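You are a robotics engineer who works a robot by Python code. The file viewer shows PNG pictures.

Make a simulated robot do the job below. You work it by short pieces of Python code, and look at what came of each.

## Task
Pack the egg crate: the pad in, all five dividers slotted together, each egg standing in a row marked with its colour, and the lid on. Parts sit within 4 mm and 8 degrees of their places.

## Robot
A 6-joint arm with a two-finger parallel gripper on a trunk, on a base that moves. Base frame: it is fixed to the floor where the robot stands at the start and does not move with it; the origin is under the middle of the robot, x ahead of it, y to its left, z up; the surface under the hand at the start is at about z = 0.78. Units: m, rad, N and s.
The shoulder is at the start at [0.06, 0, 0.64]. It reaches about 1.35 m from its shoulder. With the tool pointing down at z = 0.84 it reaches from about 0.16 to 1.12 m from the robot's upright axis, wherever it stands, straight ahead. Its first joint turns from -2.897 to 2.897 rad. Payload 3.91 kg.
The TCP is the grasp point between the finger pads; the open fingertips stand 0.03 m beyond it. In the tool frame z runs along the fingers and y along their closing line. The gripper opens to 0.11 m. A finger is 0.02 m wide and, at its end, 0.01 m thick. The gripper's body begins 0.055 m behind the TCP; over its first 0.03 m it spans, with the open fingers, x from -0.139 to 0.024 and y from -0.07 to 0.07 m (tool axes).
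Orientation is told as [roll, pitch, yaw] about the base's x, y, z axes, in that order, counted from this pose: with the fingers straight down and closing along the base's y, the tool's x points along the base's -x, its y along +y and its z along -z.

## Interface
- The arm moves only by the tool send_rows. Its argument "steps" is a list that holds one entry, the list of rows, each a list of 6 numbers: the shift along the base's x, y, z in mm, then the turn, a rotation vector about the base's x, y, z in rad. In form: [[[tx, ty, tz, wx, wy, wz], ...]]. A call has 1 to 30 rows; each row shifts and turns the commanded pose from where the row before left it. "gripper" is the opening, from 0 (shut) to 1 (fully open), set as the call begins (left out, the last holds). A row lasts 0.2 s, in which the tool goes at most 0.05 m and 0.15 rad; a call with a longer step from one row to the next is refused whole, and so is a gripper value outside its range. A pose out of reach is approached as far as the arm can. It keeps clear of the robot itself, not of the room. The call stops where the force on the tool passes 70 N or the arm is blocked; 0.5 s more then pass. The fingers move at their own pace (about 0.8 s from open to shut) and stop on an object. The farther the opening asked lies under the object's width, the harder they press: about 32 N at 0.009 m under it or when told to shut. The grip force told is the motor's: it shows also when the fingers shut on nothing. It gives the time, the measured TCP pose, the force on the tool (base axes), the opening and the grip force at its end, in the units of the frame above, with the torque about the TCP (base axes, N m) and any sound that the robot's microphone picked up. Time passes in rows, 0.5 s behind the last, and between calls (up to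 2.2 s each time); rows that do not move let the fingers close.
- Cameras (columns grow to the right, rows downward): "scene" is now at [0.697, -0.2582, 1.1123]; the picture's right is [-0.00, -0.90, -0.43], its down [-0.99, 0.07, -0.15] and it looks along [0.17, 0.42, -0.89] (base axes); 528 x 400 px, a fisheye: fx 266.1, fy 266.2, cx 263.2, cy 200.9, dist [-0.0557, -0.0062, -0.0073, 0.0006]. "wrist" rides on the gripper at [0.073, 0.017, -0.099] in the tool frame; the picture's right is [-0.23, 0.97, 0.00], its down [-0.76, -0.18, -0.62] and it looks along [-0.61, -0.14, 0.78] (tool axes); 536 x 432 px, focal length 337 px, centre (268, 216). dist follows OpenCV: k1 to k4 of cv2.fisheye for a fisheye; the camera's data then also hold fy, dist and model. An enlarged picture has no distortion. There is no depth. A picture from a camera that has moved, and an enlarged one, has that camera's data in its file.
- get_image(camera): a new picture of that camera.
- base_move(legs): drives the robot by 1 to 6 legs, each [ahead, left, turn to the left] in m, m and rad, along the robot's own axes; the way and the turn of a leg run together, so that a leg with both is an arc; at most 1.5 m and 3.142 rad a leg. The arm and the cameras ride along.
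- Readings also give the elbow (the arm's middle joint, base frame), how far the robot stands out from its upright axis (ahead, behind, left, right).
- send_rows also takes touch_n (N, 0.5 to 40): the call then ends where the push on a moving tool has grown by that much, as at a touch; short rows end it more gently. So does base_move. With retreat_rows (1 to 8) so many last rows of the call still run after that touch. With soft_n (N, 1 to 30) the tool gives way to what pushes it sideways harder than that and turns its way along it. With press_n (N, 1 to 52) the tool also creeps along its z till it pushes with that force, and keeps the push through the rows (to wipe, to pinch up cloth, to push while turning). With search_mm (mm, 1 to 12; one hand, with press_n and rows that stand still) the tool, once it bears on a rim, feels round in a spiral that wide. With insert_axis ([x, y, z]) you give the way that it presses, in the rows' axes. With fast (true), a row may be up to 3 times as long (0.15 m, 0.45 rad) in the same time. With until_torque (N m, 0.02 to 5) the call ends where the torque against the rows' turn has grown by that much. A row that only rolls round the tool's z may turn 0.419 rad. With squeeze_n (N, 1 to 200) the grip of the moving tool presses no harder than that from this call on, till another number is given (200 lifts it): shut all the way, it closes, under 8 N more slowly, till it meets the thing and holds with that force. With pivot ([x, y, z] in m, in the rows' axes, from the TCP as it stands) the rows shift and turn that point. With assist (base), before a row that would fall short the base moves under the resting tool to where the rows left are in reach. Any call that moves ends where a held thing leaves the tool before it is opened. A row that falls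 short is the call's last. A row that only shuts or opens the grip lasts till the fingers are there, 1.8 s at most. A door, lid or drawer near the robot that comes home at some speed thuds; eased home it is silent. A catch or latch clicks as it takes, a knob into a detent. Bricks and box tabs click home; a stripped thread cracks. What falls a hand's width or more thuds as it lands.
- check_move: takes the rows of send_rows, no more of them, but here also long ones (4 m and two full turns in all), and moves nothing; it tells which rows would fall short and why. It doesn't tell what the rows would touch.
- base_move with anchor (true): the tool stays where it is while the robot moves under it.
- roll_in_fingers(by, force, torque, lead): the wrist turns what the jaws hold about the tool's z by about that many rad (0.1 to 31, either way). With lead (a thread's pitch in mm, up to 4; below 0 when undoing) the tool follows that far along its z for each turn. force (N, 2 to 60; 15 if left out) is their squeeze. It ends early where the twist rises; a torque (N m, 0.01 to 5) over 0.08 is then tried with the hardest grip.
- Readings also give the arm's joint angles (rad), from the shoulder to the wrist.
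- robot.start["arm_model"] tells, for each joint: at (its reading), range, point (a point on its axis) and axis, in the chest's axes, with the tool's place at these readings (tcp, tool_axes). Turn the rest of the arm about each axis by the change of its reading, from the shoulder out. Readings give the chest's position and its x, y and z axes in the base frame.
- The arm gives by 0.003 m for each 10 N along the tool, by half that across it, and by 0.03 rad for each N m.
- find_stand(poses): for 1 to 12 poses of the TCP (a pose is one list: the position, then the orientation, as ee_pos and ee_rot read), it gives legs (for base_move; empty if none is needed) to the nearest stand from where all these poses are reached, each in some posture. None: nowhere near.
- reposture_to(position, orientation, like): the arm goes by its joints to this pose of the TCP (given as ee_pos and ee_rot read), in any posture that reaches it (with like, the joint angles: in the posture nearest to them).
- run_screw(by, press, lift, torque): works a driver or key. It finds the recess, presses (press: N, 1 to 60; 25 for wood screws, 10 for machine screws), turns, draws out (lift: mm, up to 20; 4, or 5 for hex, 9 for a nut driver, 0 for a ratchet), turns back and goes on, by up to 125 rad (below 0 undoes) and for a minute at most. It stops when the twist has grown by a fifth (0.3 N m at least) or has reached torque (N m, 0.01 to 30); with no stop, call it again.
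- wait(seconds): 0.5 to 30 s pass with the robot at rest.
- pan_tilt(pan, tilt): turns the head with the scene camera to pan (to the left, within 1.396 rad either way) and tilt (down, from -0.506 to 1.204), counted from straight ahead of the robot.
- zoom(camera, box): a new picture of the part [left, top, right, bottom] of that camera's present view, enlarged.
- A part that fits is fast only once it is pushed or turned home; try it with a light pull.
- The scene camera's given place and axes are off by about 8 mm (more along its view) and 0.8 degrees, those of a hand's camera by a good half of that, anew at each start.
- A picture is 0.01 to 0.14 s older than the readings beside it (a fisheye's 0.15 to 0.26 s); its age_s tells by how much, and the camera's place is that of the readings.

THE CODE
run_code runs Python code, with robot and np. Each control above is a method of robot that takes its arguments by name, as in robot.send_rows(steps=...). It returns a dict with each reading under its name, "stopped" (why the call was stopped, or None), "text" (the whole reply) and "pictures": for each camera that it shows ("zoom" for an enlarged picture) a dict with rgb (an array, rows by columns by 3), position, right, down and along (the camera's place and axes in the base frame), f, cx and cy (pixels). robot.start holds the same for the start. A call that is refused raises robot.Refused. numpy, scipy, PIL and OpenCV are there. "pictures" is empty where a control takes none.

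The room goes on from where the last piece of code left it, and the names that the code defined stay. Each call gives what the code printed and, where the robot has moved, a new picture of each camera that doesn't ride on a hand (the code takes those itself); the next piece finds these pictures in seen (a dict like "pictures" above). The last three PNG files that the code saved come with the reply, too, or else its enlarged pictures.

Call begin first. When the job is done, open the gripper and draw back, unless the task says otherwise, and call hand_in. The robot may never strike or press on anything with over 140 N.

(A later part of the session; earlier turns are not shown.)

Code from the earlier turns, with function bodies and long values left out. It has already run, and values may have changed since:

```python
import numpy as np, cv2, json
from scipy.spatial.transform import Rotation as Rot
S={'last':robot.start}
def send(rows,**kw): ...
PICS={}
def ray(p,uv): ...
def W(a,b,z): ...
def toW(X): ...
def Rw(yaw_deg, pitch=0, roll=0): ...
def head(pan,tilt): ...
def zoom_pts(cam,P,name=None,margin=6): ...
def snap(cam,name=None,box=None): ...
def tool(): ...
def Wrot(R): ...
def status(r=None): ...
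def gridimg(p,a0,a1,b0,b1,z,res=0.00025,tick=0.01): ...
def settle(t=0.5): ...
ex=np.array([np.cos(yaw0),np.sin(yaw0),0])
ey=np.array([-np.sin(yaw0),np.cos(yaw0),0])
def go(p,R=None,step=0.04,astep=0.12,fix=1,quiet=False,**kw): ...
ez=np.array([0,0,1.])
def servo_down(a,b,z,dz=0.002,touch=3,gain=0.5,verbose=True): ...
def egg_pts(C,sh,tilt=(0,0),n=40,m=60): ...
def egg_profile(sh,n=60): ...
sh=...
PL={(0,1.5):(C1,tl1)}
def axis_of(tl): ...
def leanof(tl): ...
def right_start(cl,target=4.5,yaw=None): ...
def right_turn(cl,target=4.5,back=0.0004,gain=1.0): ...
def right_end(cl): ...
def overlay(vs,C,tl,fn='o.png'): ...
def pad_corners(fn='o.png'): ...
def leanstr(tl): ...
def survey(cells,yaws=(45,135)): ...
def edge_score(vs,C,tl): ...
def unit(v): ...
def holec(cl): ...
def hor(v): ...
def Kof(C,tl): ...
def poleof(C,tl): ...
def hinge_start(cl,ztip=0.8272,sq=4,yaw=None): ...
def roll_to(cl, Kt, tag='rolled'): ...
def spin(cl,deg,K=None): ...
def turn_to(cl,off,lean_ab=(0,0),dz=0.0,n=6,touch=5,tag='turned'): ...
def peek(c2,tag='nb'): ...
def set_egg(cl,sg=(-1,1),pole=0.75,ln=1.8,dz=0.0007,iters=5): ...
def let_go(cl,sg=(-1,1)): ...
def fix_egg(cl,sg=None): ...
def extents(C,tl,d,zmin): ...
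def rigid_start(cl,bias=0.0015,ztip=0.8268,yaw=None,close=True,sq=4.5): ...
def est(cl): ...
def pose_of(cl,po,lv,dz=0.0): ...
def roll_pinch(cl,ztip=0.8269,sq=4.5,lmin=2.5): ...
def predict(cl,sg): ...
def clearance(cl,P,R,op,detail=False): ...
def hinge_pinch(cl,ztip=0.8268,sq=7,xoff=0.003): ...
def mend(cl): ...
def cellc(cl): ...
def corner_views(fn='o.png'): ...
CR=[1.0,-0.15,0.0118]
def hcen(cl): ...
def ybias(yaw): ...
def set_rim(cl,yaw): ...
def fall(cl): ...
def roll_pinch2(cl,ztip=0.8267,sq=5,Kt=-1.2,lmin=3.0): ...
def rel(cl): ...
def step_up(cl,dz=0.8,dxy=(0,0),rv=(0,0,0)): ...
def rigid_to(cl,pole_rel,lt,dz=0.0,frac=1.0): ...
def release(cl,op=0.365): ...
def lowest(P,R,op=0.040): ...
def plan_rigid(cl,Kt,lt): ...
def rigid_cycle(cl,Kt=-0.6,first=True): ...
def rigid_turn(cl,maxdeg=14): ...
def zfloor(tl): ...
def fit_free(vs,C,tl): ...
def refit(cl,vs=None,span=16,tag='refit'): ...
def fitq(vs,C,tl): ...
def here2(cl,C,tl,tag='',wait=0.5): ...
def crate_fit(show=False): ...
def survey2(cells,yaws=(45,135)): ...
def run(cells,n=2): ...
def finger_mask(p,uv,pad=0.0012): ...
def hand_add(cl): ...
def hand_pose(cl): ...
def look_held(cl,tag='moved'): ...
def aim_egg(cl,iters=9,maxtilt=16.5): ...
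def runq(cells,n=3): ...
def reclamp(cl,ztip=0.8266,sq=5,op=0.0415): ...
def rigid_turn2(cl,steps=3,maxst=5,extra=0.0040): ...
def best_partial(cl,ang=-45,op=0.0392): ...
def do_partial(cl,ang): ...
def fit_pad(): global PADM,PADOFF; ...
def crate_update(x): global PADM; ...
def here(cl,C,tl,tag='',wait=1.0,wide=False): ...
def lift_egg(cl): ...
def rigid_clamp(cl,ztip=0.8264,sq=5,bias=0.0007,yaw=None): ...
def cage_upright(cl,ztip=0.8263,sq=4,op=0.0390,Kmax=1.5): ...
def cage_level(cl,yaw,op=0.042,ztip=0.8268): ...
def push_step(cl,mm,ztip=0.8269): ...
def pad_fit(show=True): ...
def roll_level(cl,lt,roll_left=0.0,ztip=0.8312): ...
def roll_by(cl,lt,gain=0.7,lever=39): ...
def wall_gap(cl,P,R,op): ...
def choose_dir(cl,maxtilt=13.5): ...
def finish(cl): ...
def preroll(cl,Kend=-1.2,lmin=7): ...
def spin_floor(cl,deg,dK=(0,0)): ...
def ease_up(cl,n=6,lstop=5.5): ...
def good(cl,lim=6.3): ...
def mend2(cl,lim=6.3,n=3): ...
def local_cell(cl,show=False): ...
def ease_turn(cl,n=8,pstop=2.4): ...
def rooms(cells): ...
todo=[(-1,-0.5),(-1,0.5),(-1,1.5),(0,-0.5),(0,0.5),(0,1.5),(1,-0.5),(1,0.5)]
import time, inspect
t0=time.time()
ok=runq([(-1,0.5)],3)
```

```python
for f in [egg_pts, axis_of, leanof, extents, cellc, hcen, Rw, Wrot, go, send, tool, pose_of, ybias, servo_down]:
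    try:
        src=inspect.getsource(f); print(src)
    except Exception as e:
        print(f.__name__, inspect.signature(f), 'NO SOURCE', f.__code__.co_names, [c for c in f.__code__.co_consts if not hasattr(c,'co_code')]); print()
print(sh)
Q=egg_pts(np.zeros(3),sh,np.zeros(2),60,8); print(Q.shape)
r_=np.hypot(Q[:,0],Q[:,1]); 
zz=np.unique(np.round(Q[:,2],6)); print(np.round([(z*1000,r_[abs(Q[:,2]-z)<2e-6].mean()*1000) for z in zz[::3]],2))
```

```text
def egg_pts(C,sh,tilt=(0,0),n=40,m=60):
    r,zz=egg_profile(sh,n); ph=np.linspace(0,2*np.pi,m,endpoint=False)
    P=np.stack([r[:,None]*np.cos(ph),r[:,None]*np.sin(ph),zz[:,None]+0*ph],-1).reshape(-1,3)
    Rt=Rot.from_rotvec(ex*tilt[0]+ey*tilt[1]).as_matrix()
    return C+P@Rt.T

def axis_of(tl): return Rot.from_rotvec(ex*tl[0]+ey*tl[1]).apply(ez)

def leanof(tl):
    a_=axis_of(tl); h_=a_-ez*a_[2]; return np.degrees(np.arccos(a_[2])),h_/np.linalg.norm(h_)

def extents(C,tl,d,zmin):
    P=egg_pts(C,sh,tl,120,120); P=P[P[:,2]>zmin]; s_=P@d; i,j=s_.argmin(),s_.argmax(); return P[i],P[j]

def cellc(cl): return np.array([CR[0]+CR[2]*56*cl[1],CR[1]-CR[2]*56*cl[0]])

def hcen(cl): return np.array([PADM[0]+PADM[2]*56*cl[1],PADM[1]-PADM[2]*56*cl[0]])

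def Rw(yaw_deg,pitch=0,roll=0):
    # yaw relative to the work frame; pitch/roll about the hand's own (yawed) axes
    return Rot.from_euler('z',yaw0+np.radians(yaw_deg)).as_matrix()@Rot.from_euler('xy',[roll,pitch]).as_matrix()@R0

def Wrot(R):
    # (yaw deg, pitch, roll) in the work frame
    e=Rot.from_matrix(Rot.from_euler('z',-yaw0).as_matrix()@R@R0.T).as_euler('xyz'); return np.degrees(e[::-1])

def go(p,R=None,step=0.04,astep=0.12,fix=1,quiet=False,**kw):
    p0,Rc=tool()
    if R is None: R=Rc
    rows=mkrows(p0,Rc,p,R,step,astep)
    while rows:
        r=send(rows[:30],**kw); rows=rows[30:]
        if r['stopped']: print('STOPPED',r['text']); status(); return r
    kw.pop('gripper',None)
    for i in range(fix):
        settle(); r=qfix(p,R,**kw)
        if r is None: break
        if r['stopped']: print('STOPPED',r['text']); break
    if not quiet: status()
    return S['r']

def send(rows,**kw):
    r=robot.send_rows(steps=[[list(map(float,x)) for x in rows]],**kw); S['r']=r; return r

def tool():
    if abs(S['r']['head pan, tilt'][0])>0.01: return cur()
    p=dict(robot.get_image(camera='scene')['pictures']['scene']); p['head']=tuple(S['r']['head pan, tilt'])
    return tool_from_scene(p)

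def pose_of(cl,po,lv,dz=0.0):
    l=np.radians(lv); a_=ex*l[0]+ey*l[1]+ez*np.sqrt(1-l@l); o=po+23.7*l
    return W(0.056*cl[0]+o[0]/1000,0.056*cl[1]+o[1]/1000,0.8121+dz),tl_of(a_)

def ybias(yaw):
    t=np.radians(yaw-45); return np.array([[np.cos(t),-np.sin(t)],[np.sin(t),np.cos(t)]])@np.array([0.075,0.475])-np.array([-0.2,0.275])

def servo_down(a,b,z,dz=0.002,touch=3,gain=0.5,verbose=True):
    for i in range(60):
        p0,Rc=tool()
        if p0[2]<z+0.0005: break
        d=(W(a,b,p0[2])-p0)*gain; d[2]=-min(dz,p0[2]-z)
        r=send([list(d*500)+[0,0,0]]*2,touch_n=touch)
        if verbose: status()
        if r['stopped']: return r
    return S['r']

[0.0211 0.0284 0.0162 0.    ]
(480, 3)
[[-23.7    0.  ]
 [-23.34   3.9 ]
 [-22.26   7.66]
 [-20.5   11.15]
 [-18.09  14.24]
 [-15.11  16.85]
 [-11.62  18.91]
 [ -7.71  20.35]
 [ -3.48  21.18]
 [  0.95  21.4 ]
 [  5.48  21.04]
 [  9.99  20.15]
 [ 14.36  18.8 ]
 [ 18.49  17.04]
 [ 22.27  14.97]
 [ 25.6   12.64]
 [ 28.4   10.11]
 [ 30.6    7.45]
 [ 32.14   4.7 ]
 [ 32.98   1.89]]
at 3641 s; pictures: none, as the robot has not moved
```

```python
from scipy.interpolate import interp1d
_r,_z=egg_profile(sh,400); _o=np.argsort(_z); _r=_r[_o]*1000; _z=_z[_o]*1000
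def r2f(s): return np.interp(s,_z,_r**2,left=-1,right=-1)
_d=np.gradient(_r**2,_z)
def dr2f(s): return np.interp(s,_z,_d)
# everything in cell coordinates (mm): origin at the cell's centre, z absolute
def eggcell(cl):
    C,tl=PL[cl]; o,po,lv=est(cl); a_=axis_of(tl)
    return np.r_[o-cellc(cl),C[2]*1000],np.array([a_@ex,a_@ey,a_[2]])
R0c=np.diag([-1.,1.,-1.])
def Rc_(yaw,pitch,roll): return Rot.from_euler('xyz',[roll,pitch,yaw],degrees=True).as_matrix()@R0c
XW=10.0; ZT=29.7; TH=10.5
_edge=np.r_[[[x,ZT] for x in np.linspace(-1,1,41)],[[-1,ZT-h] for h in np.arange(0.5,12,0.5)],[[1,ZT-h] for h in np.arange(0.5,12,0.5)]]
def contacts(P,R,c,ax):
    e=_edge*[XW,1]; base=P+np.outer(e[:,0],R[:,0])+np.outer(e[:,1],R[:,2])-c; y=R[:,1]; out=[]
    for sg in (-1,1):
        lo=np.full(len(base),-(c-P)@y*-1.0); hi=lo+sg*32
        def ins(t):
            q=base+np.outer(t,y); s=q@ax; return (q*q).sum(1)-s*s<r2f(s)
        ts=lo[0]+sg*np.arange(-12,32,2.0)
        I=np.array([ins(np.full(len(base),t)) for t in ts]); okk=I.any(0)
        if not okk.any(): return None
        last=len(ts)-1-np.argmax(I[::-1],0); lo=ts[last]; hi=lo+sg*2
        for k in range(9):
            m=(lo+hi)/2; i_=ins(m); lo=np.where(i_,m,lo); hi=np.where(i_,hi,m)
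        v=np.where(okk,sg*lo,-99); j=v.argmax(); q=base[j]+lo[j]*y; s=q@ax
        n=2*(q-s*ax)-dr2f(s)*ax; out.append((lo[j],q+c,n/np.linalg.norm(n),e[j]))
    return out
def slope(ct):
    d=ct[1][1]-ct[0][1]; d/=np.linalg.norm(d); return np.degrees(max(np.arccos(ct[1][2]@d),np.arccos(-ct[0][2]@d)))
_fp=np.array([[sx,sy,t_,h] for sy in(-1,1) for t_ in (0,1) for sx,h in [(-1,h) for h in np.arange(0,14,0.5)]+[(1,h) for h in np.arange(0,14,0.5)]+[(x,0) for x in np.linspace(-1,1,21)]])
def wgap(cl,P,R,op):
    pts=np.c_[_fp[:,0]*XW,_fp[:,1]*(op/2+_fp[:,2]*(TH+_fp[:,3]*0.2)),ZT-_fp[:,3]]; q=P+pts@R.T; da,db=q[:,0],q[:,1]
    g=np.minimum.reduce([(28 if cl[0]==1 else 26.2)-da,(28 if cl[0]==-1 else 26.2)+da,(28 if cl[1]==1.5 else 26.2)-db,(28 if cl[1]==-1.5 else 26.2)+db])
    return np.maximum(g,q[:,2]-826.2).min()
def try_pose(cl,c,ax,yaw,pitch,roll,xc,d,slack=0.8):
    R=Rc_(yaw,pitch,roll); sx=np.sign(-R[2,0]) if abs(pitch)>0.5 else 0
    xh=np.array([np.cos(np.radians(yaw)),np.sin(np.radians(yaw)),0])
    P=xh*xc+[0,0,826.2-d]-R[:,0]*sx*XW-R[:,2]*ZT
    ct=contacts(P,R,c,ax)
    if ct is None: return None
    P=P+R[:,1]*(ct[0][0]+ct[1][0])/2; w=ct[1][0]-ct[0][0]
    return slope(ct),wgap(cl,P,R,w+2*slack),P,R,w
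t0=time.time()
for cl in todo:
    c,ax=eggcell(cl); an=np.degrees(np.arctan2(ax[1],ax[0])); xc0=(c[:2]@ax[:2])/np.hypot(*ax[:2])
    flat=try_pose(cl,c,ax,an,0,0,xc0+3,-0.2)[0]; res=[]
    for pitch in (30,45,-35):
        best=(99,)
        for yaw in an+np.arange(-50,51,10):
            for xc in np.arange(-2,10,1.5):
                for d in (1,2,3,4,5,6):
                    t=try_pose(cl,c,ax,yaw,pitch,0,xc,d)
                    if t is None or t[1]<0.3: break
                    if t[0]<best[0]: best=(round(t[0],1),round(yaw),xc,d,round(t[1],1))
        res.append((pitch,)+best)
    print(cl,'lean',round(np.degrees(np.arccos(ax[2])),1),'dir',round(an),'flat',round(flat,1),[tuple(map(float,x)) for x in res])
c=np.array([0,0,812.1]); ax=np.array([0,0,1.]); print('upright flat',try_pose((0,0.5),c,ax,45,0,0,0,-0.2)[0],time.time()-t0)
```

```text
(-1, -0.5) lean 18.7 dir 8 flat 23.0 [(30.0, 25.2, 38.0, 4.0, 2.0, 0.5), (45.0, 25.9, 38.0, 5.5, 1.0, 0.3), (-35.0, 26.6, 38.0, 2.5, 2.0, 0.5)]
(-1, 0.5) lean 21.7 dir -15 flat 23.6 [(30.0, 25.2, -35.0, 5.5, 1.0, 0.4), (45.0, 25.9, -35.0, 4.0, 1.0, 0.6), (-35.0, 25.9, -35.0, 4.0, 1.0, 0.6)]
(-1, 1.5) lean 15.3 dir 119 flat 21.8 [(30.0, 19.0, 129.0, 4.0, 3.0, 0.4), (45.0, 20.3, 129.0, 2.5, 3.0, 0.6), (-35.0, 20.3, 129.0, 2.5, 3.0, 0.5)]
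(0, -0.5) lean 18.7 dir -28 flat 22.8 [(30.0, 22.4, -38.0, 5.5, 1.0, 0.5), (45.0, 22.7, -38.0, 4.0, 1.0, 0.8), (-35.0, 22.7, -38.0, 4.0, 1.0, 0.7)]
(0, 0.5) lean 20.7 dir -19 flat 23.7 [(30.0, 24.4, -39.0, 4.0, 2.0, 0.5), (45.0, 24.4, -39.0, 4.0, 2.0, 0.3), (-35.0, 25.7, -39.0, 2.5, 2.0, 0.7)]
(0, 1.5) lean 21.2 dir 10 flat 23.7 [(30.0, 25.0, 40.0, 4.0, 3.0, 0.4), (45.0, 26.5, 40.0, 2.5, 3.0, 0.5), (-35.0, 26.8, 40.0, 2.5, 3.0, 0.3)]
(1, -0.5) lean 15.4 dir 131 flat 21.9 [(30.0, 20.5, 131.0, 2.5, 2.0, 0.6), (45.0, 22.1, 131.0, 2.5, 1.0, 0.8), (-35.0, 22.1, 131.0, 2.5, 1.0, 0.7)]
(1, 0.5) lean 20.5 dir -19 flat 23.5 [(30.0, 23.6, -39.0, 5.5, 2.0, 0.6), (45.0, 24.1, -39.0, 4.0, 2.0, 0.6), (-35.0, 24.1, -39.0, 4.0, 2.0, 0.6)]
upright flat 20.041372548264388 3.613454818725586
at 3641 s; pictures: none, as the robot has not moved
```

```python
print('\n'.join(S['log'][:12]))
def pose_at(cl,c,ax,yaw,pitch,roll,xo,zt):
    R=Rc_(yaw,pitch,roll); xh=np.array([np.cos(np.radians(yaw)),np.sin(np.radians(yaw)),0])
    top=c+ax*(zt-c[2])/ax[2]; P=top+xh*xo-R[:,2]*ZT
    ct=contacts(P,R,c,ax)
    if ct is None: return None
    P=P+R[:,1]*(ct[0][0]+ct[1][0])/2; return ct,P,R,ct[1][0]-ct[0][0]
def deepest(cl,c,ax,yaw,pitch,roll,xo,slack=0.8,mg=0.1):
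    lo,hi=816.,836.
    for k in range(8):
        m=(lo+hi)/2; t=pose_at(cl,c,ax,yaw,pitch,roll,xo,m)
        if t is not None and min(wgap(cl,t[1],t[2],t[3]+2*slack),wgap(cl,t[1],t[2],t[3]-3))>=mg: hi=m
        else: lo=m
    t=pose_at(cl,c,ax,yaw,pitch,roll,xo,hi)
    return None if t is None else (slope(t[0]),hi,t)
t0=time.time()
for cl in [(-1,0.5),(0,1.5),(0,-0.5)]:
    c,ax=eggcell(cl); an=np.degrees(np.arctan2(ax[1],ax[0])); L=[]
    for yaw in an+np.arange(-90,91,15):
        for roll in (-20,-15,-10,-5,0,5,10,15,20):
            for pitch in (-20,-10,0,10,20):
                for xo in (-8,-4,0,4):
                    t=deepest(cl,c,ax,yaw,pitch,roll,xo)
                    if t: L.append((round(t[0],1),round(yaw-an),roll,pitch,xo,round(t[1],1)))
    L.sort(); print(cl,round(an),[tuple(map(float,x)) for x in L[:8]],time.time()-t0)
```

```text
===== (-1, 0.5)
   before (-1, 0.5) off [ 4.8 -1.3] pole [-1.1  2. ] z 811.4 lean [14.4 -7.8] = 16.6 fit 0.07 score 9.0
   rest K [ 4.19 -0.93] centre [ 1.81 -0.22] r 2.49 aim dir [ 0.82 -0.57]
   yaw 147.5 open 41.1 clear 2.8
W [-47.6  24.4 856.3] ypr [147.52  -0.14   0.14] F [-0.8  0.6  0.2] T [-0.02 -0.04  0.  ] w 0.0405 ff 0.0 stop None 
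W [-47.4  24.6 856.9] ypr [147.52  -0.2    0.07] F [ 0.2 -0.4 -0.1] T [-0.01 -0.04  0.  ] w 0.0334 ff 5.2 stop None 
   clamped (-1, 0.5) off [ 4.8 -1.3] pole [-1.7  1.9] z 811.5 lean [15.6 -7.9] = 17.8 fit 0.08 score 7.7
W [-47.3  24.2 859.4] ypr [147.53  -0.16   0.05] F [-0.4 -1.1  2.8] T [-0.09  0.03  0.01] w 0.0304 ff 5.5 stop None 
   pinch rides up
not lifted
   free (-1, 0.5) off [ 4.8 -0.1] pole [-3.7  2.2] z 810.8 lean [20.5 -5.5] = 21.7 fit 0.06 score 9.1
STOP at (-1, 0.5)
(-1, 0.5) -15 [(23.3, 0.0, 0.0, 0.0, -8.0, 826.3), (23.3, 0.0, 0.0, 0.0, -4.0, 826.3), (23.3, 0.0, 0.0, 0.0, 0.0, 826.3), (23.3, 0.0, 0.0, 0.0, 4.0, 826.3), (24.0, 0.0, 0.0, 10.0, -8.0, 828.1), (24.1, 0.0, 0.0, -20.0, 4.0, 829.8), (24.6, 0.0, 0.0, 20.0, -8.0, 829.8), (24.9, -15.0, -5.0, 20.0, -8.0, 829.8)] 34.02016592025757
(0, 1.5) 10 [(23.5, 15.0, 5.0, 20.0, -8.0, 828.7), (23.6, 0.0, 0.0, 0.0, -8.0, 826.3), (23.6, 0.0, 0.0, 0.0, -4.0, 826.3), (23.6, 0.0, 0.0, 0.0, 0.0, 826.3), (23.6, 0.0, 0.0, 0.0, 4.0, 826.3), (24.2, 0.0, 0.0, 10.0, -8.0, 828.1), (24.3, 15.0, 5.0, -20.0, 4.0, 829.0), (24.4, 0.0, 0.0, -20.0, 4.0, 829.8)] 66.50045800209045
(0, -0.5) -28 [(22.6, 0.0, 0.0, 0.0, -8.0, 826.3), (22.6, 0.0, 0.0, 0.0, -4.0, 826.3), (22.6, 0.0, 0.0, 0.0, 0.0, 826.3), (22.6, 0.0, 0.0, 0.0, 4.0, 826.3), (23.2, 0.0, 0.0, 10.0, -8.0, 828.1), (23.8, 0.0, 0.0, 20.0, -8.0, 829.8), (24.0, 0.0, 0.0, -20.0, 4.0, 829.8), (24.0, 0.0, 0.0, -10.0, 4.0, 828.1)] 98.9104995727539
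at 3641 s; pictures: none, as the robot has not moved
```

```python
cl=(-1,0.5); S['cl']=cl
t0=time.time()
hinge_pinch(cl,sq=1.5)
c,ax=eggcell(cl); tp,Rt=tool()
def tool_cell(cl):
    tp,Rt=tool(); B=np.array([ex,ey,ez]); P=np.r_[toW(tp)[:2]*1000-56*np.array(cl)-cellc(cl),tp[2]*1000]; return P,B@Rt
P,R=tool_cell(cl); ct=contacts(P,R,c,ax); print('model width',ct[1][0]-ct[0][0],'slope',slope(ct),ct[0][3],ct[1][3])
for k in range(2):
    send([[0]*6]*5); status()
print(time.time()-t0)
```

```text
before (-1, 0.5) off [5.3 0.1] pole [-3.2  2.6] z 811.2 lean [20.4 -5.9] = 21.8 fit 0.06 score 9.7
   rest K [4.37 0.4 ] centre [ 2.74 -0.02] r 1.69 aim dir [ 0.96 -0.28]
   yaw -16.0 open 40.7 clear 3.6
W [-45.   26.9 856.2] ypr [-16.03  -0.06   0.24] F [0.1 0.4 0.2] T [-0.01 -0.01 -0.01] w 0.0401 ff 0.1 stop None 
W [-44.8  26.9 856.6] ypr [-16.02   0.03   0.17] F [-0.   0.3  1.2] T [-0.    0.01  0.03] w 0.034 ff 1.8 stop None 
   clamped (-1, 0.5) off [5.7 0.9] pole [-3.3  2.2] z 812.0 lean [21.6 -3.1] = 22.4 fit 0.05 score 7.5
model width 36.8046875 slope 24.188571137534197 [ 3.  29.7] [ 2.5 29.7]
W [-44.8  26.8 856.6] ypr [-16.02   0.03   0.16] F [-0.4 -0.1  1.8] T [-0.01 -0.01 -0.01] w 0.034 ff 1.3 stop None 
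W [-44.8  26.8 856.6] ypr [-16.02   0.03   0.17] F [-0.8 -0.2  1.8] T [ 0.    0.02 -0.01] w 0.034 ff 2.0 stop None 
162.74483370780945
at 3675 s; pictures: scene, 11472_zoom.png, 11530_zoom.png, 11533_zoom.png
```

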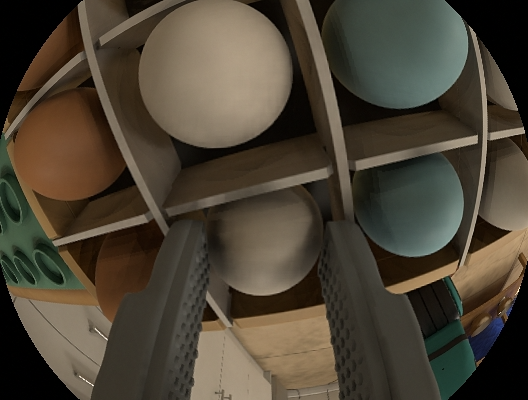

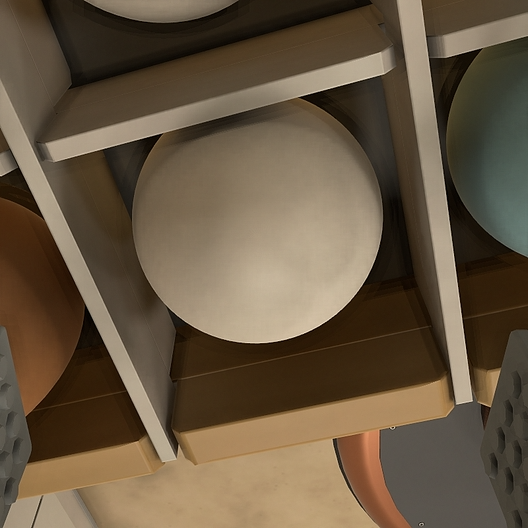

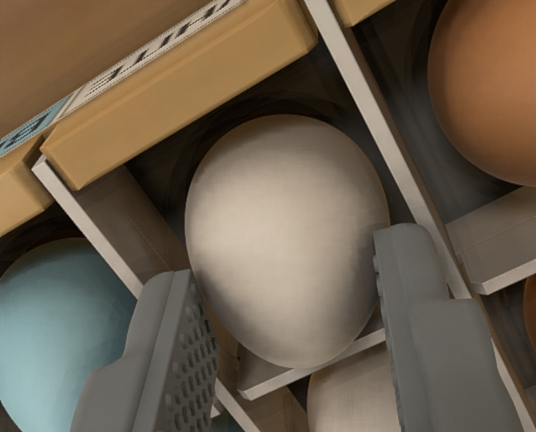

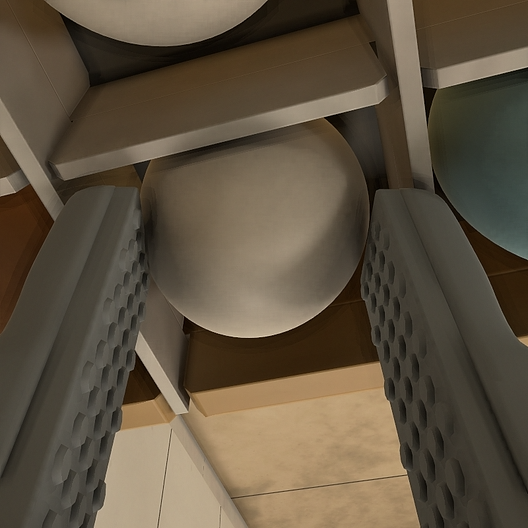

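```python
t0=time.time()
release(cl)
tp,_=tool(); go(tp+ez*0.03,fix=0,quiet=True)
go(W(-0.03,-0.10,1.02),Rw(0),fix=0,gripper=0.3); head(0,0); settle(2)
p=robot.get_image(camera='scene')['pictures']['scene']
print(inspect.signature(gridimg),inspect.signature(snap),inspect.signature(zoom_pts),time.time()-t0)
```

```text
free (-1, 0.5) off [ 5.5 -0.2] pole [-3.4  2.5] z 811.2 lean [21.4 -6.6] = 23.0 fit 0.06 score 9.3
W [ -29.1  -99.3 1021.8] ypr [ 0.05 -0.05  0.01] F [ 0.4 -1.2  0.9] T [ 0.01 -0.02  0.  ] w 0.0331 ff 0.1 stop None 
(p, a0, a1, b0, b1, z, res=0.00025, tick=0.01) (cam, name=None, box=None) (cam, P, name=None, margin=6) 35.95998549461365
at 3685 s; pictures: scene, o.png
```

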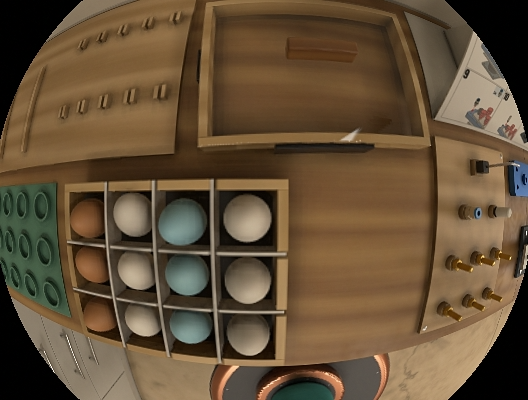

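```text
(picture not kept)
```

```python
t0=time.time()
head(0,0.54)
go(W(-0.045,-0.185,0.93),Rw(150),fix=0,gripper=0.0,quiet=True)
CAL=[]
def touch_table(pitch,roll):
    R=Rw(150,np.radians(pitch),np.radians(roll))
    pts=np.array([[sx*0.010,sy*0.0105,0.030] for sx in(-1,1) for sy in(-1,1)]); low=(pts@R.T)[:,2].min()
    tip=W(-0.045,-0.185,0.780); P=tip-R[:,2]*0.03; P[2]=0.780-low
    go(P+ez*0.02,R,fix=0,quiet=True,step=0.02,touch_n=4)
    go(P+ez*0.005,R,fix=0,quiet=True,step=0.004,touch_n=3); send([[0]*6]*4); f0=S['r']['contact_force'][2]
    r=send([[0,0,-0.4,0,0,0]]*30,touch_n=2.5); st=r['stopped']
    send([[0]*6]*4); tp,Rt=tool(); n=-Rt[2,:]
    CAL.append((pitch,roll,tp[2],n,S['r']['contact_force'][2]-f0,S['r']['grip_width']))
    print(pitch,roll,'z',round(tp[2]*1000,2),'n',np.round(n,3),'dF',round(CAL[-1][4],1),'w',S['r']['grip_width'],'box model',round(((pts@n).max())*1000,2),st)
    send([[0,0,5,0,0,0]]*4)
touch_table(0,0); touch_table(-20,0); touch_table(-35,0)
print(time.time()-t0)
```

```text
0 0 z 810.0 n [-0.004 -0.     1.   ] dF 0.8 w 0.0 box model 30.05 stopped in row 14: the force on the tool changed by as much as was asked; the commanded pose now lies on the row's line, as far along as the tool got
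-20 0 z 811.53 n [ 0.341 -0.001  0.94 ] dF -1.3 w 0.0 box model 31.62 stopped in row 16: the force on the tool changed by as much as was asked; the commanded pose now lies on the row's line, as far along as the tool got
-35 0 z 810.3 n [ 0.57  -0.001  0.821] dF 0.8 w 0.0 box model 30.36 stopped in row 14: the force on the tool changed by as much as was asked; the commanded pose now lies on the row's line, as far along as the tool got
43.051538944244385
at 3721 s; pictures: scene
```

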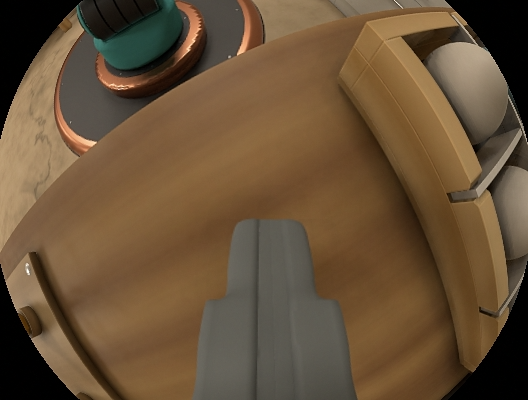

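```python
t0=time.time()
touch_table(0,-15); touch_table(0,-30); touch_table(-25,-20)
go(W(-0.045,-0.185,0.88),Rw(150),fix=0,gripper=0.3,quiet=True); settle(3)
tp,Rt=tool()
pts=np.array([tp+Rt@np.array([sx*0.012,sy*0.032,z_]) for sx in(-1,1) for sy in(-1,1) for z_ in (0.0,0.033)])
zoom_pts('wrist',pts,'a.png'); zoom_pts('scene',pts,'b.png')
print(time.time()-t0)
```

```text
0 -15 z 811.29 n [0.001 0.258 0.966] dF 0.1 w 0.0 box model 31.7 stopped in row 18: the force on the tool changed by as much as was asked; the commanded pose now lies on the row's line, as far along as the tool got
0 -30 z 816.47 n [0.006 0.431 0.902] dF 1.1 w 0.0 box model 31.66 None
-25 -20 z 812.18 n [0.417 0.31  0.855] dF 0.3 w 0.0 box model 33.06 stopped in row 18: the force on the tool changed by as much as was asked; the commanded pose now lies on the row's line, as far along as the tool got
50.867055892944336
at 3758 s; pictures: scene, 11625_zoom.png, 11628_zoom.png
```

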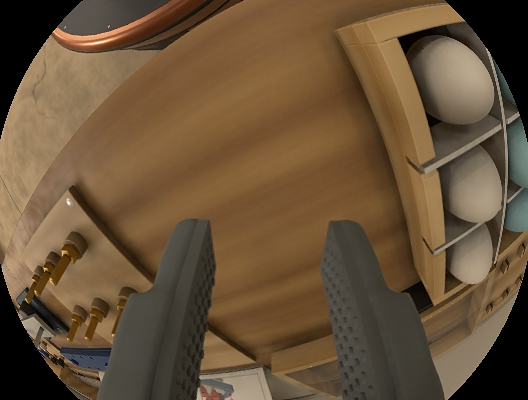

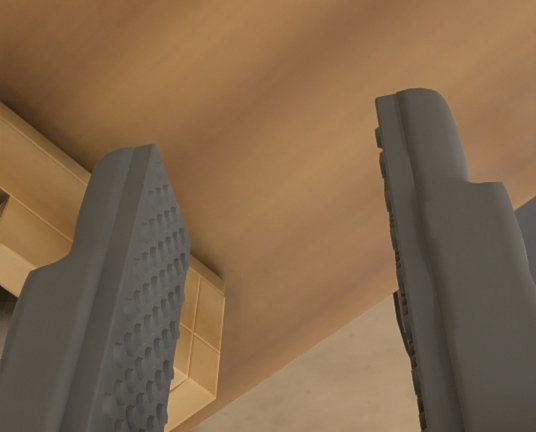

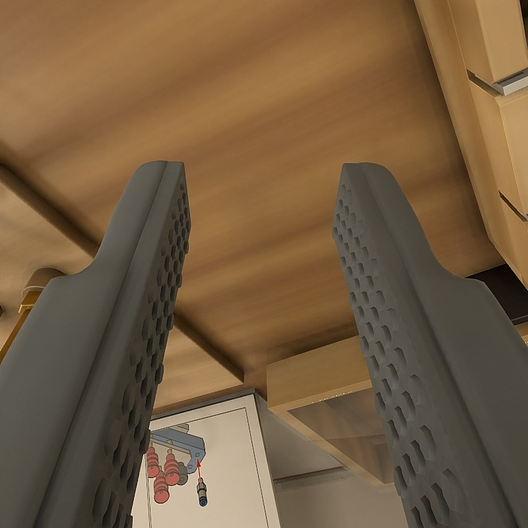

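```python
ZT=30.0; SETB=1.4
_fp2=np.array([[sx*xw,sy,t_,h] for sy in(-1,1) for t_,xw in ((1.4,10),(8.0,10),(9.1,9.0)) for sx,h in [(-1,h) for h in np.arange(0,14,0.5)]+[(1,h) for h in np.arange(0,14,0.5)]+[(x,0) for x in np.linspace(-1,1,21)]])
_tt=_fp2[:,2]+(_fp2[:,2]>2)*(0.35*np.minimum(_fp2[:,3],3)+0.08*_fp2[:,3])
def wgap(cl,P,R,w):   # w = geometric gap between the tips' inner edges (reading + 2.8)
    pts=np.c_[_fp2[:,0],_fp2[:,1]*(w/2-SETB+_tt),ZT-_fp2[:,3]]; q=P+pts@R.T; da,db=q[:,0],q[:,1]
    g=np.minimum.reduce([(28 if cl[0]==1 else 26.2)-da,(28 if cl[0]==-1 else 26.2)+da,(28 if cl[1]==1.5 else 26.2)-db,(28 if cl[1]==-1.5 else 26.2)+db])
    return np.maximum(g,q[:,2]-826.0).min()
t0=time.time()
for cl in todo:
    c,ax=eggcell(cl); an=np.degrees(np.arctan2(ax[1],ax[0])); xc0=(c[:2]@ax[:2])/np.hypot(*ax[:2])
    flat=try_pose(cl,c,ax,an,0,0,xc0+3,0)[0]; res=[]
    for pitch in (15,25,35,-35):
        best=(99,)
        for yaw in an+np.arange(-40,41,5):
            for xc in np.arange(0,12,1.0):
                for d in np.arange(0.5,8,0.5):
                    t=try_pose(cl,c,ax,yaw,pitch,0,xc,d,slack=0.6)
                    if t is None or t[1]<0.2: break
                    if t[0]<best[0]: best=(round(t[0],1),round(yaw),xc,d,round(t[1],1))
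        res.append((pitch,)+best)
    print(cl,'lean',round(np.degrees(np.arccos(ax[2])),1),'dir',round(an),'flat',round(flat,1),[tuple(map(float,x)) for x in res])
print(time.time()-t0)
```

```text
(-1, -0.5) lean 18.7 dir 8 flat 23.1 [(15.0, 23.2, 33.0, 7.0, 2.5, 0.3), (25.0, 21.7, 38.0, 6.0, 4.0, 0.4), (35.0, 20.6, 38.0, 4.0, 5.0, 0.4), (-35.0, 22.5, 38.0, 3.0, 4.5, 0.4)]
(-1, 0.5) lean 23.0 dir -17 flat 23.1 [(15.0, 22.3, -22.0, 8.0, 1.0, 0.3), (25.0, 21.1, -37.0, 7.0, 4.0, 0.2), (35.0, 20.1, -37.0, 5.0, 4.5, 0.4), (-35.0, 21.7, -32.0, 4.0, 3.5, 0.4)]
(-1, 1.5) lean 15.3 dir 119 flat 22.0 [(15.0, 18.2, 119.0, 6.0, 2.5, 0.2), (25.0, 16.3, 124.0, 6.0, 4.5, 0.3), (35.0, 13.9, 129.0, 5.0, 6.5, 0.3), (-35.0, 16.4, 129.0, 4.0, 5.0, 0.2)]
(0, -0.5) lean 18.7 dir -28 flat 23.0 [(15.0, 20.3, -28.0, 8.0, 2.0, 0.3), (25.0, 19.0, -38.0, 6.0, 4.0, 0.2), (35.0, 17.9, -38.0, 5.0, 4.5, 0.2), (-35.0, 17.9, -33.0, 4.0, 4.0, 0.2)]
(0, 0.5) lean 20.7 dir -19 flat 23.8 [(15.0, 22.3, -29.0, 7.0, 2.0, 0.4), (25.0, 20.5, -39.0, 6.0, 4.5, 0.3), (35.0, 19.9, -39.0, 4.0, 5.0, 0.4), (-35.0, 21.7, -39.0, 2.0, 5.0, 0.2)]
(0, 1.5) lean 21.2 dir 10 flat 23.9 [(15.0, 23.4, 25.0, 7.0, 2.0, 0.3), (25.0, 21.3, 40.0, 6.0, 5.0, 0.2), (35.0, 20.3, 40.0, 4.0, 6.0, 0.3), (-35.0, 22.5, 35.0, 4.0, 4.5, 0.2)]
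(1, -0.5) lean 15.4 dir 131 flat 22.1 [(15.0, 16.4, 131.0, 6.0, 4.0, 0.4), (25.0, 14.2, 131.0, 4.0, 5.5, 0.3), (35.0, 14.2, 131.0, 2.0, 6.5, 0.2), (-35.0, 18.1, 131.0, 4.0, 3.0, 0.4)]
(1, 0.5) lean 20.5 dir -19 flat 23.7 [(15.0, 22.0, -24.0, 7.0, 1.5, 0.4), (25.0, 20.5, -39.0, 6.0, 4.5, 0.3), (35.0, 18.8, -39.0, 5.0, 5.5, 0.4), (-35.0, 20.4, -39.0, 3.0, 5.0, 0.4)]
27.196582555770874
at 3758 s; pictures: none, as the robot has not moved
```

```python
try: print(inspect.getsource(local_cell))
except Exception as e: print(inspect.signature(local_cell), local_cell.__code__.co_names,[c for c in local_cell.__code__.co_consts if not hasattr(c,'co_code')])
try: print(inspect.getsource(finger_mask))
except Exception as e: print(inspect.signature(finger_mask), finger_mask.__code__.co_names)
tp,Rt=tool(); w=S['r']['grip_width']*1000
def onx(p,uv,x):
    t,d=ray(p,np.array(uv,float)); t=(t-tp)@Rt; d=d@Rt; return (t+d*((x-t[0])/d[...,0])[...,None])*1000
print(w); 
print(np.round(onx(PICS['a.png'],[[376,97],[398,91],[430,90],[450,112],[467,180],[502,182],[515,215],[378,128]],0.010),1))
print(np.round(onx(PICS['b.png'],[[343,164],[380,165],[398,185],[448,272],[485,280],[505,310],[183,162],[142,165],[127,185],[85,270],[45,280]],-0.010),1))
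am=robot.start['arm_model']; print(type(am)); print(str(am)[:1500]); print([k for k in S['r'] if k not in('pictures','text')])
```

```text
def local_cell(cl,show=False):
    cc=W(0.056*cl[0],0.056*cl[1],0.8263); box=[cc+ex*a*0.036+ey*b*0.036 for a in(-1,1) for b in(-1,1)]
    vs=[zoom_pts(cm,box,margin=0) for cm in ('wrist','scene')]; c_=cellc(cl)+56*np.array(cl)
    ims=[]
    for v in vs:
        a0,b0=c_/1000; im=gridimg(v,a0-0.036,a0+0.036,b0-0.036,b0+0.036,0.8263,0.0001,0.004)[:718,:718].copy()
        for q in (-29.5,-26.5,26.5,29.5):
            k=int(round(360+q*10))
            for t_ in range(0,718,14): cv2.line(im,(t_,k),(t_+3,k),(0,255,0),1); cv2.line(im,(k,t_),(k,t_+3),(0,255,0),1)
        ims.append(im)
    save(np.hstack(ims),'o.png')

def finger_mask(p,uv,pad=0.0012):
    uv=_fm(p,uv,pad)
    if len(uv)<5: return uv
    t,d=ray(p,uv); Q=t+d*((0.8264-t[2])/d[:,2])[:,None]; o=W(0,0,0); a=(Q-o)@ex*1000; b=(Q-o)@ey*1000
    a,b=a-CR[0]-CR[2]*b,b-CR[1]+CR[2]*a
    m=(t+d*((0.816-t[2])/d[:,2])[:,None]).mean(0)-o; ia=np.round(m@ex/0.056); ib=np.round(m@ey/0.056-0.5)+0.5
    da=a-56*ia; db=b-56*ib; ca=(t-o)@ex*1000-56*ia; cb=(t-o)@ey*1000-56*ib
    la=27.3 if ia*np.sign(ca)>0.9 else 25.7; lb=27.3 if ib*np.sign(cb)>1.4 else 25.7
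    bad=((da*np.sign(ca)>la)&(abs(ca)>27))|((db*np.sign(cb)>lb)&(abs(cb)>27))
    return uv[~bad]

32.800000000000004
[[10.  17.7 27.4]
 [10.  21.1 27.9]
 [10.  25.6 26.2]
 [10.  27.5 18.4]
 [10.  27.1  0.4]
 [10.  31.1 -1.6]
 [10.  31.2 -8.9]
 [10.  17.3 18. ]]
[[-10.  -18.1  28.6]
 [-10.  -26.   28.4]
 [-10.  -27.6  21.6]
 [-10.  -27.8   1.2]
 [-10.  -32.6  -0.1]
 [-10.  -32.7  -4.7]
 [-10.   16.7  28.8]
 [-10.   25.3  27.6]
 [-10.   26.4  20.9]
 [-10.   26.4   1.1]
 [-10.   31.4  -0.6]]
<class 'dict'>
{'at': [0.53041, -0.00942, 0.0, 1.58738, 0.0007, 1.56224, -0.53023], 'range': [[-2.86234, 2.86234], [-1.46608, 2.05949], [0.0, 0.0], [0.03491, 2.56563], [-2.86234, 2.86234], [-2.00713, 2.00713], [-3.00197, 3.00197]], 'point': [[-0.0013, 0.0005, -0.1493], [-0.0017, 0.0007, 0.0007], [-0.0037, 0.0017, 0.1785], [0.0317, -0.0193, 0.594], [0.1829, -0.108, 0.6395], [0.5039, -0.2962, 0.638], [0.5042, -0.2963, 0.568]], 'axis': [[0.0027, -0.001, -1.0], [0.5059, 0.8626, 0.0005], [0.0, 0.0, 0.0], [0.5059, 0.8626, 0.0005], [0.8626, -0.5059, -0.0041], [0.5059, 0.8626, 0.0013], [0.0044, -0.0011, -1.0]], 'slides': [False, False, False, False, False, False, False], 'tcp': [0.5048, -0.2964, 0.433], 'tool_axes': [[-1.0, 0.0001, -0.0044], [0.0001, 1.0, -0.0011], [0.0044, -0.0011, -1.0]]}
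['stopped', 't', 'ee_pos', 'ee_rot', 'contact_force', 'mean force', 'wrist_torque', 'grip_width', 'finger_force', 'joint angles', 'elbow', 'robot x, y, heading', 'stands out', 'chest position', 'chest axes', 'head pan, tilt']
at 3758 s; pictures: none, as the robot has not moved
```

```python
def cellB():
    ph=-CR[2]; return np.array([unit(ex+ph*ey),unit(ey-ph*ex),ez])
def cellO(cl):
    c_=cellc(cl)+56*np.array(cl); return W(c_[0]/1000,c_[1]/1000,0)
def to_cell(cl,P): return cellB()@(P-cellO(cl))*1000
def from_cell(cl,P): return cellO(cl)+cellB().T@P/1000
def tool_cell(cl):
    tp,Rt=tool(); return to_cell(cl,tp),cellB()@Rt
def eggcell(cl):
    C,tl=PL[cl]; return to_cell(cl,C),cellB()@axis_of(tl)
def nbpts(cl):
    return np.concatenate([(egg_pts(PL[c_][0],sh,PL[c_][1],36,40)-cellO(cl))@cellB().T*1000 for c_ in PL if c_!=cl and abs(c_[0]-cl[0])<1.1 and abs(c_[1]-cl[1])<1.1])
def nbgap(Q,P,R,w):
    L=(Q-P)@R; m=99; op=w-2*SETB
    for th,z1 in ((11,30),(16,1.5)):
        dx=np.maximum(abs(L[:,0])-10.5,0); dy=np.maximum(np.maximum(op/2-abs(L[:,1]),abs(L[:,1])-op/2-th),0); dz=np.maximum(L[:,2]-z1,0)
        m=min(m,np.sqrt(dx**2+dy**2+dz**2).min())
    return m
def rot_between(a,b):
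    v=np.cross(a,b); s=np.linalg.norm(v); return np.eye(3) if s<1e-9 else Rot.from_rotvec(v/s*np.arctan2(s,a@b)).as_matrix()
def egg_goal(cl,u,lam,dz,kr=2.0,hc=None):
    hc=hcen(cl)-cellc(cl) if hc is None else hc
    a=np.r_[u*np.sin(np.radians(lam)),np.cos(np.radians(lam))]; K=np.r_[hc+kr*u,809.6+dz]; return K+2.5*a,a
def moved(P,R,c,ax,c2,ax2,spin):
    Q=Rot.from_rotvec(ax2*np.radians(spin)).as_matrix()@rot_between(ax,ax2); return c2+Q@(P-c),Q@R
def udirs(ax):
    an=np.degrees(np.arctan2(ax[1],ax[0])); out=[]
    for t in np.arange(-180,180,20):
        u=np.array([np.cos(np.radians(t)),np.sin(np.radians(t))])
        if u@np.array([0.66,0.75])<0.35: out.append((abs((t-an+180)%360-180),u))
    out.sort(key=lambda x:x[0]); return [o[1] for o in out[:4]]
def best_final(cl,P,R,w,c,ax,Q,gmin=0.5,hc=None,us=None):
    opts=sorted([(0.35*(lam-3)+1.2*(dz-0.3),lam,dz) for lam in (3,5,7,10,13) for dz in (0.3,0.8,1.4,2.0)])
    an=unit(np.r_[ax[:2],0])[:2]
    for cost,lam,dz in opts:
        best=None
        for u in (us or (udirs(ax) if lam<6 else [an])):
            c2,a2=egg_goal(cl,u,lam,dz,hc=hc)
            y0=np.degrees(np.arctan2(R[1,1],R[0,1])); s0=(45-y0+45)%90-45
            for spin in s0+np.array([0,-6,6]):
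                P2,R2=moved(P,R,c,ax,c2,a2,spin); g=wgap(cl,P2,R2,w+3.0)
                if g>=gmin and (best is None or g>best[0]) and nbgap(Q,P2,R2,w+3)>1.5: best=(g,u,spin)
        if best: return cost,lam,dz,best[1],best[2],best[0]
    return None
def plan_corner(cl,g0=0.6,slack=0.7,pitches=(-28,-34,-40),ncand=25,verbose=True):
    c,ax=eggcell(cl); an=np.degrees(np.arctan2(ax[1],ax[0])); Q=nbpts(cl); Q=Q[Q[:,2]>822]; L=[]
    dg=45+90*np.round((an-45)/90); dgs=[dg]+([dg+90*np.sign(an-dg)] if abs(an-dg)>30 else [])
    for dg in dgs:
      for pitch in pitches:
        for yaw in dg+180+np.arange(-18,19,6):
            for roll in (-4,0,4):
                for xc in -np.arange(0,9.1,1.0):
                    lo,hi=0.,9.; t=None
                    for k in range(5):
                        m=(lo+hi)/2; t_=try_pose(cl,c,ax,yaw,pitch,roll,xc,m,slack=slack)
                        if t_ is not None and t_[1]>=g0: lo=m; t=t_
                        else: hi=m
                    if t is not None: L.append((t[0],yaw,pitch,roll,xc,lo,t))
    L.sort(key=lambda x:x[0]); out=[]
    for sl,yaw,pitch,roll,xc,d,t in L:
        if len(out)>=ncand: break
        nb=nbgap(Q,t[2],t[3],t[4]+2*slack)
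        if nb<1.5: continue
        f=best_final(cl,t[2],t[3],t[4],c,ax,Q)
        out.append(dict(cost=sl+(f[0] if f else 9),sl=sl,yaw=yaw,pitch=pitch,roll=roll,xc=xc,d=d,P=t[2],R=t[3],w=t[4],g=t[1],nb=nb,f=f))
    out.sort(key=lambda x:x['cost'])
    if verbose:
        for o in out[:verbose]:
            f=o['f']; print(cl,'slope %.1f yaw %d pitch %d roll %d xc %.1f d %.1f w %.1f gap %.1f nb %.1f'%(o['sl'],o['yaw'],o['pitch'],o['roll'],o['xc'],o['d'],o['w'],o['g'],o['nb']),'| final',None if f is None else 'lean %d dz %.1f dir %d spin %d gap %.1f'%(f[1],f[2],np.degrees(np.arctan2(f[3][1],f[3][0])),f[4],f[5]))
    return out[0] if out else None
t0=time.time(); PLN={}
for cl in todo: PLN[cl]=plan_corner(cl,verbose=2); 
print(time.time()-t0)
```

```text
(-1, -0.5) slope 21.1 yaw 213 pitch -40 roll -4 xc -6.0 d 2.5 w 38.5 gap 0.8 nb 10.2 | final lean 3 dz 0.3 dir -40 spin 20 gap 1.9
(-1, -0.5) slope 21.4 yaw 213 pitch -34 roll -4 xc -7.0 d 2.2 w 38.2 gap 0.8 nb 10.4 | final lean 3 dz 0.3 dir -40 spin 20 gap 2.0
(-1, 0.5) slope 19.9 yaw 147 pitch -40 roll 4 xc -7.0 d 2.5 w 38.4 gap 0.6 nb 9.8 | final lean 3 dz 0.3 dir -40 spin -8 gap 2.2
(-1, 0.5) slope 20.4 yaw 147 pitch -34 roll 4 xc -8.0 d 2.2 w 38.1 gap 0.7 nb 10.6 | final lean 3 dz 0.3 dir -40 spin -8 gap 2.2
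(-1, 1.5) slope 15.3 yaw 309 pitch -40 roll 0 xc -4.0 d 5.6 w 40.5 gap 0.7 nb 14.7 | final lean 5 dz 0.3 dir 119 spin 5 gap 0.5
(-1, 1.5) slope 16.1 yaw 309 pitch -40 roll -4 xc -5.0 d 4.2 w 39.8 gap 0.8 nb 14.3 | final lean 3 dz 0.3 dir 140 spin 14 gap 1.2
(0, -0.5) slope 18.8 yaw 147 pitch -40 roll 0 xc -5.0 d 3.1 w 38.7 gap 0.8 nb 7.3 | final lean 3 dz 0.3 dir -40 spin -11 gap 2.0
(0, -0.5) slope 18.8 yaw 147 pitch -34 roll 0 xc -5.0 d 3.1 w 38.7 gap 0.6 nb 5.9 | final lean 3 dz 0.3 dir -40 spin -11 gap 1.3
(0, 0.5) slope 20.0 yaw 147 pitch -40 roll 4 xc -7.0 d 2.5 w 38.0 gap 0.6 nb 10.4 | final lean 3 dz 0.3 dir -40 spin -8 gap 2.5
(0, 0.5) slope 20.0 yaw 147 pitch -40 roll 4 xc -6.0 d 2.5 w 38.1 gap 0.8 nb 11.0 | final lean 3 dz 0.3 dir -59 spin -8 gap 2.1
(0, 1.5) slope 20.3 yaw 213 pitch -40 roll -4 xc -6.0 d 3.7 w 38.9 gap 0.6 nb 10.1 | final lean 3 dz 0.3 dir -40 spin 14 gap 0.6
(0, 1.5) slope 20.6 yaw 213 pitch -34 roll -4 xc -7.0 d 3.4 w 38.7 gap 0.7 nb 9.2 | final lean 3 dz 0.3 dir -40 spin 14 gap 0.7
(1, -0.5) slope 17.5 yaw 315 pitch -34 roll 0 xc -4.0 d 3.7 w 39.4 gap 0.7 nb 6.4 | final lean 3 dz 0.3 dir 119 spin 0 gap 1.0
(1, -0.5) slope 17.7 yaw 315 pitch -40 roll 0 xc -3.0 d 3.9 w 39.5 gap 0.7 nb 4.2 | final lean 3 dz 0.3 dir 119 spin 0 gap 1.2
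(1, 0.5) slope 19.4 yaw 147 pitch -40 roll 4 xc -7.0 d 2.8 w 38.2 gap 0.6 nb 5.1 | final lean 3 dz 0.3 dir -40 spin -14 gap 2.7
(1, 0.5) slope 19.6 yaw 141 pitch -40 roll 4 xc -6.0 d 3.4 w 38.7 gap 0.8 nb 5.7 | final lean 3 dz 0.3 dir -40 spin -2 gap 1.9
49.37671875953674
at 3758 s; pictures: none, as the robot has not moved
```

```python
def baseR(R): return cellB().T@R
def ynorm(y): return (y+100)%360-100
def goR(P,R,**kw):
    # turn by way of the yaw angle, so that the wrist never winds the wrong way round
    p0,Rc=tool(); e0=Wrot(Rc); e1=Wrot(R); e0[0]=ynorm(e0[0]); e1[0]=ynorm(e1[0]); n=int(np.ceil(max(abs(e1-e0).max()/6.5,np.linalg.norm(P-p0)/0.03,1))); rows=[]; pp,RR=p0,Rc
    for i in range(1,n+1):
        e=e0+(e1-e0)*i/n; R1=Rw(e[0],np.radians(e[1]),np.radians(e[2])); p1=p0+(P-p0)*i/n
        rows.append(list((p1-pp)*1000)+list(Rot.from_matrix(R1@RR.T).as_rotvec())); pp,RR=p1,R1
    while rows:
        r=send(rows[:30],**kw); rows=rows[30:]; kw.pop('gripper',None)
        if r['stopped']: print('STOPPED',r['stopped']); return r
    return r
def err(cl,P,R):
    p,Rt=tool_cell(cl); e=P-p; y_=unit(np.r_[R[:2,1],0]); x_=np.cross(y_,[0,0,1.]); rv=Rot.from_matrix(R@Rt.T).as_rotvec()
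    et=e+np.cross(rv,Rt[:,2]*30)
    return e,rv,np.array([et@x_,et@y_,et[2]]),p,Rt
def servo(cl,P,R,tol=(0.5,0.35,0.35),n=14,rtol=0.6,maxstep=1.2,verbose=False,wg=None):
    for i in range(n):
        e,rv,et,p,Rt=err(cl,P,R)
        if verbose: print('     e',np.round(et,2),'rot',round(np.degrees(np.linalg.norm(rv)),2),'F',np.round(S['r']['contact_force'],1),'gap',None if wg is None else round(wgap(cl,p,Rt,wg),2))
        if (abs(et)<tol).all() and np.degrees(np.linalg.norm(rv))<rtol: return True
        g=0.7 if i<3 else 0.5; d=e*g; d=d*min(1,maxstep/np.linalg.norm(d)); 
        r=send([list(cellB().T@d)+list(cellB().T@rv*g),[0]*6,[0]*6],touch_n=2)
        if r['stopped']: print('   touch'); status(); return False
    return None
def corner_hover(cl,fresh=True,**kw):
    tp,_=tool(); assert tp[2]>0.878
    o=PLN.get(cl) or plan_corner(cl,verbose=0,**kw)
    if fresh:
        P=PL[cl][0].copy(); P[2]=0.89
        if abs(Wrot(tool()[1])[1:]).max()>5: goR(np.r_[tp[:2],max(tp[2],0.89)],Rw(Wrot(tool()[1])[0]))
        goR(P,Rw(o['yaw']),gripper=0.5); PL[cl]=here(cl,*PL[cl],'before',1.2)
        o=PLN[cl]=plan_corner(cl,verbose=1,**kw)
    Pb=from_cell(cl,o['P']); Rb=baseR(o['R']); o['op']=o['w']-2.8+2*0.7
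    r=goR(Pb+ez*0.032,Rb,gripper=o['op']/110); assert not r['stopped']; settle(0.5)
    e,rv,et,_,_=err(cl,o['P']+[0,0,32],o['R']); print('   hover err',np.round(et,1),np.round(np.degrees(rv),1)); assert np.degrees(np.linalg.norm(rv))<2 and abs(et).max()<4
    return o
cl=(-1,0.5); S['cl']=cl; t0=time.time()
goR(W(-0.045,-0.185,0.91),Rw(147))
o=corner_hover(cl); status(); print(S['r']['joint angles'])
r=go(from_cell(cl,o['P']+[0,0,o['d']+3]),baseR(o['R']),step=0.003,touch_n=2,fix=0); 
print(servo(cl,o['P']+[0,0,o['d']+1.5],o['R'],verbose=True,maxstep=2)); status()
C,tl=here2(cl,*PL[cl],'over',0.6); overlay(S['vs'],C,tl); print(time.time()-t0)
```

```text
before (-1, 0.5) off [ 5.  -0.4] pole [-3.9  2.2] z 810.9 lean [21.7 -6.3] = 23.2 fit 0.07 score 9.1
(-1, 0.5) slope 20.2 yaw 147 pitch -40 roll 4 xc -7.0 d 2.8 w 38.3 gap 0.6 nb 9.4 | final lean 3 dz 0.3 dir -40 spin -14 gap 2.3
   hover err [-0.5 -0.1  1.2] [-0.1  0.2  0.2]
W [-36.7  22.1 883.4] ypr [147.52 -39.88   3.82] F [ 0.1 -0.6  0.4] T [-0.    0.01 -0.01] w 0.0369 ff 0.1 stop None 
[0.089, 0.058, 0.0, 1.944, 0.463, 1.672, -2.379]
W [-35.1  22.3 858.4] ypr [147.52 -39.88   3.81] F [-0.8 -0.1  0.1] T [0.01 0.03 0.04] w 0.0369 ff 0.1 stop None 
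     e [ 0.81  0.94 -1.49] rot 0.25 F [-0.8  0.2  0.1] gap None
     e [-0.14  0.09  0.33] rot 0.43 F [ 0.1 -0.7  0.3] gap None
True
W [-36.2  22.2 856.6] ypr [147.06 -39.96   4.51] F [ 0.4 -0.6  0.3] T [-0.01 -0.01  0.02] w 0.0369 ff 0.2 stop None 
   over (-1, 0.5) off [ 5.4 -0.1] pole [-3.4  2.6] z 810.9 lean [21.1 -6.5] = 22.7 fit 0.06 score 7.3 in tool [17.4 -0.4 44.9] w 0.0369
48.10283184051514
at 3769 s; pictures: scene, o.png
```

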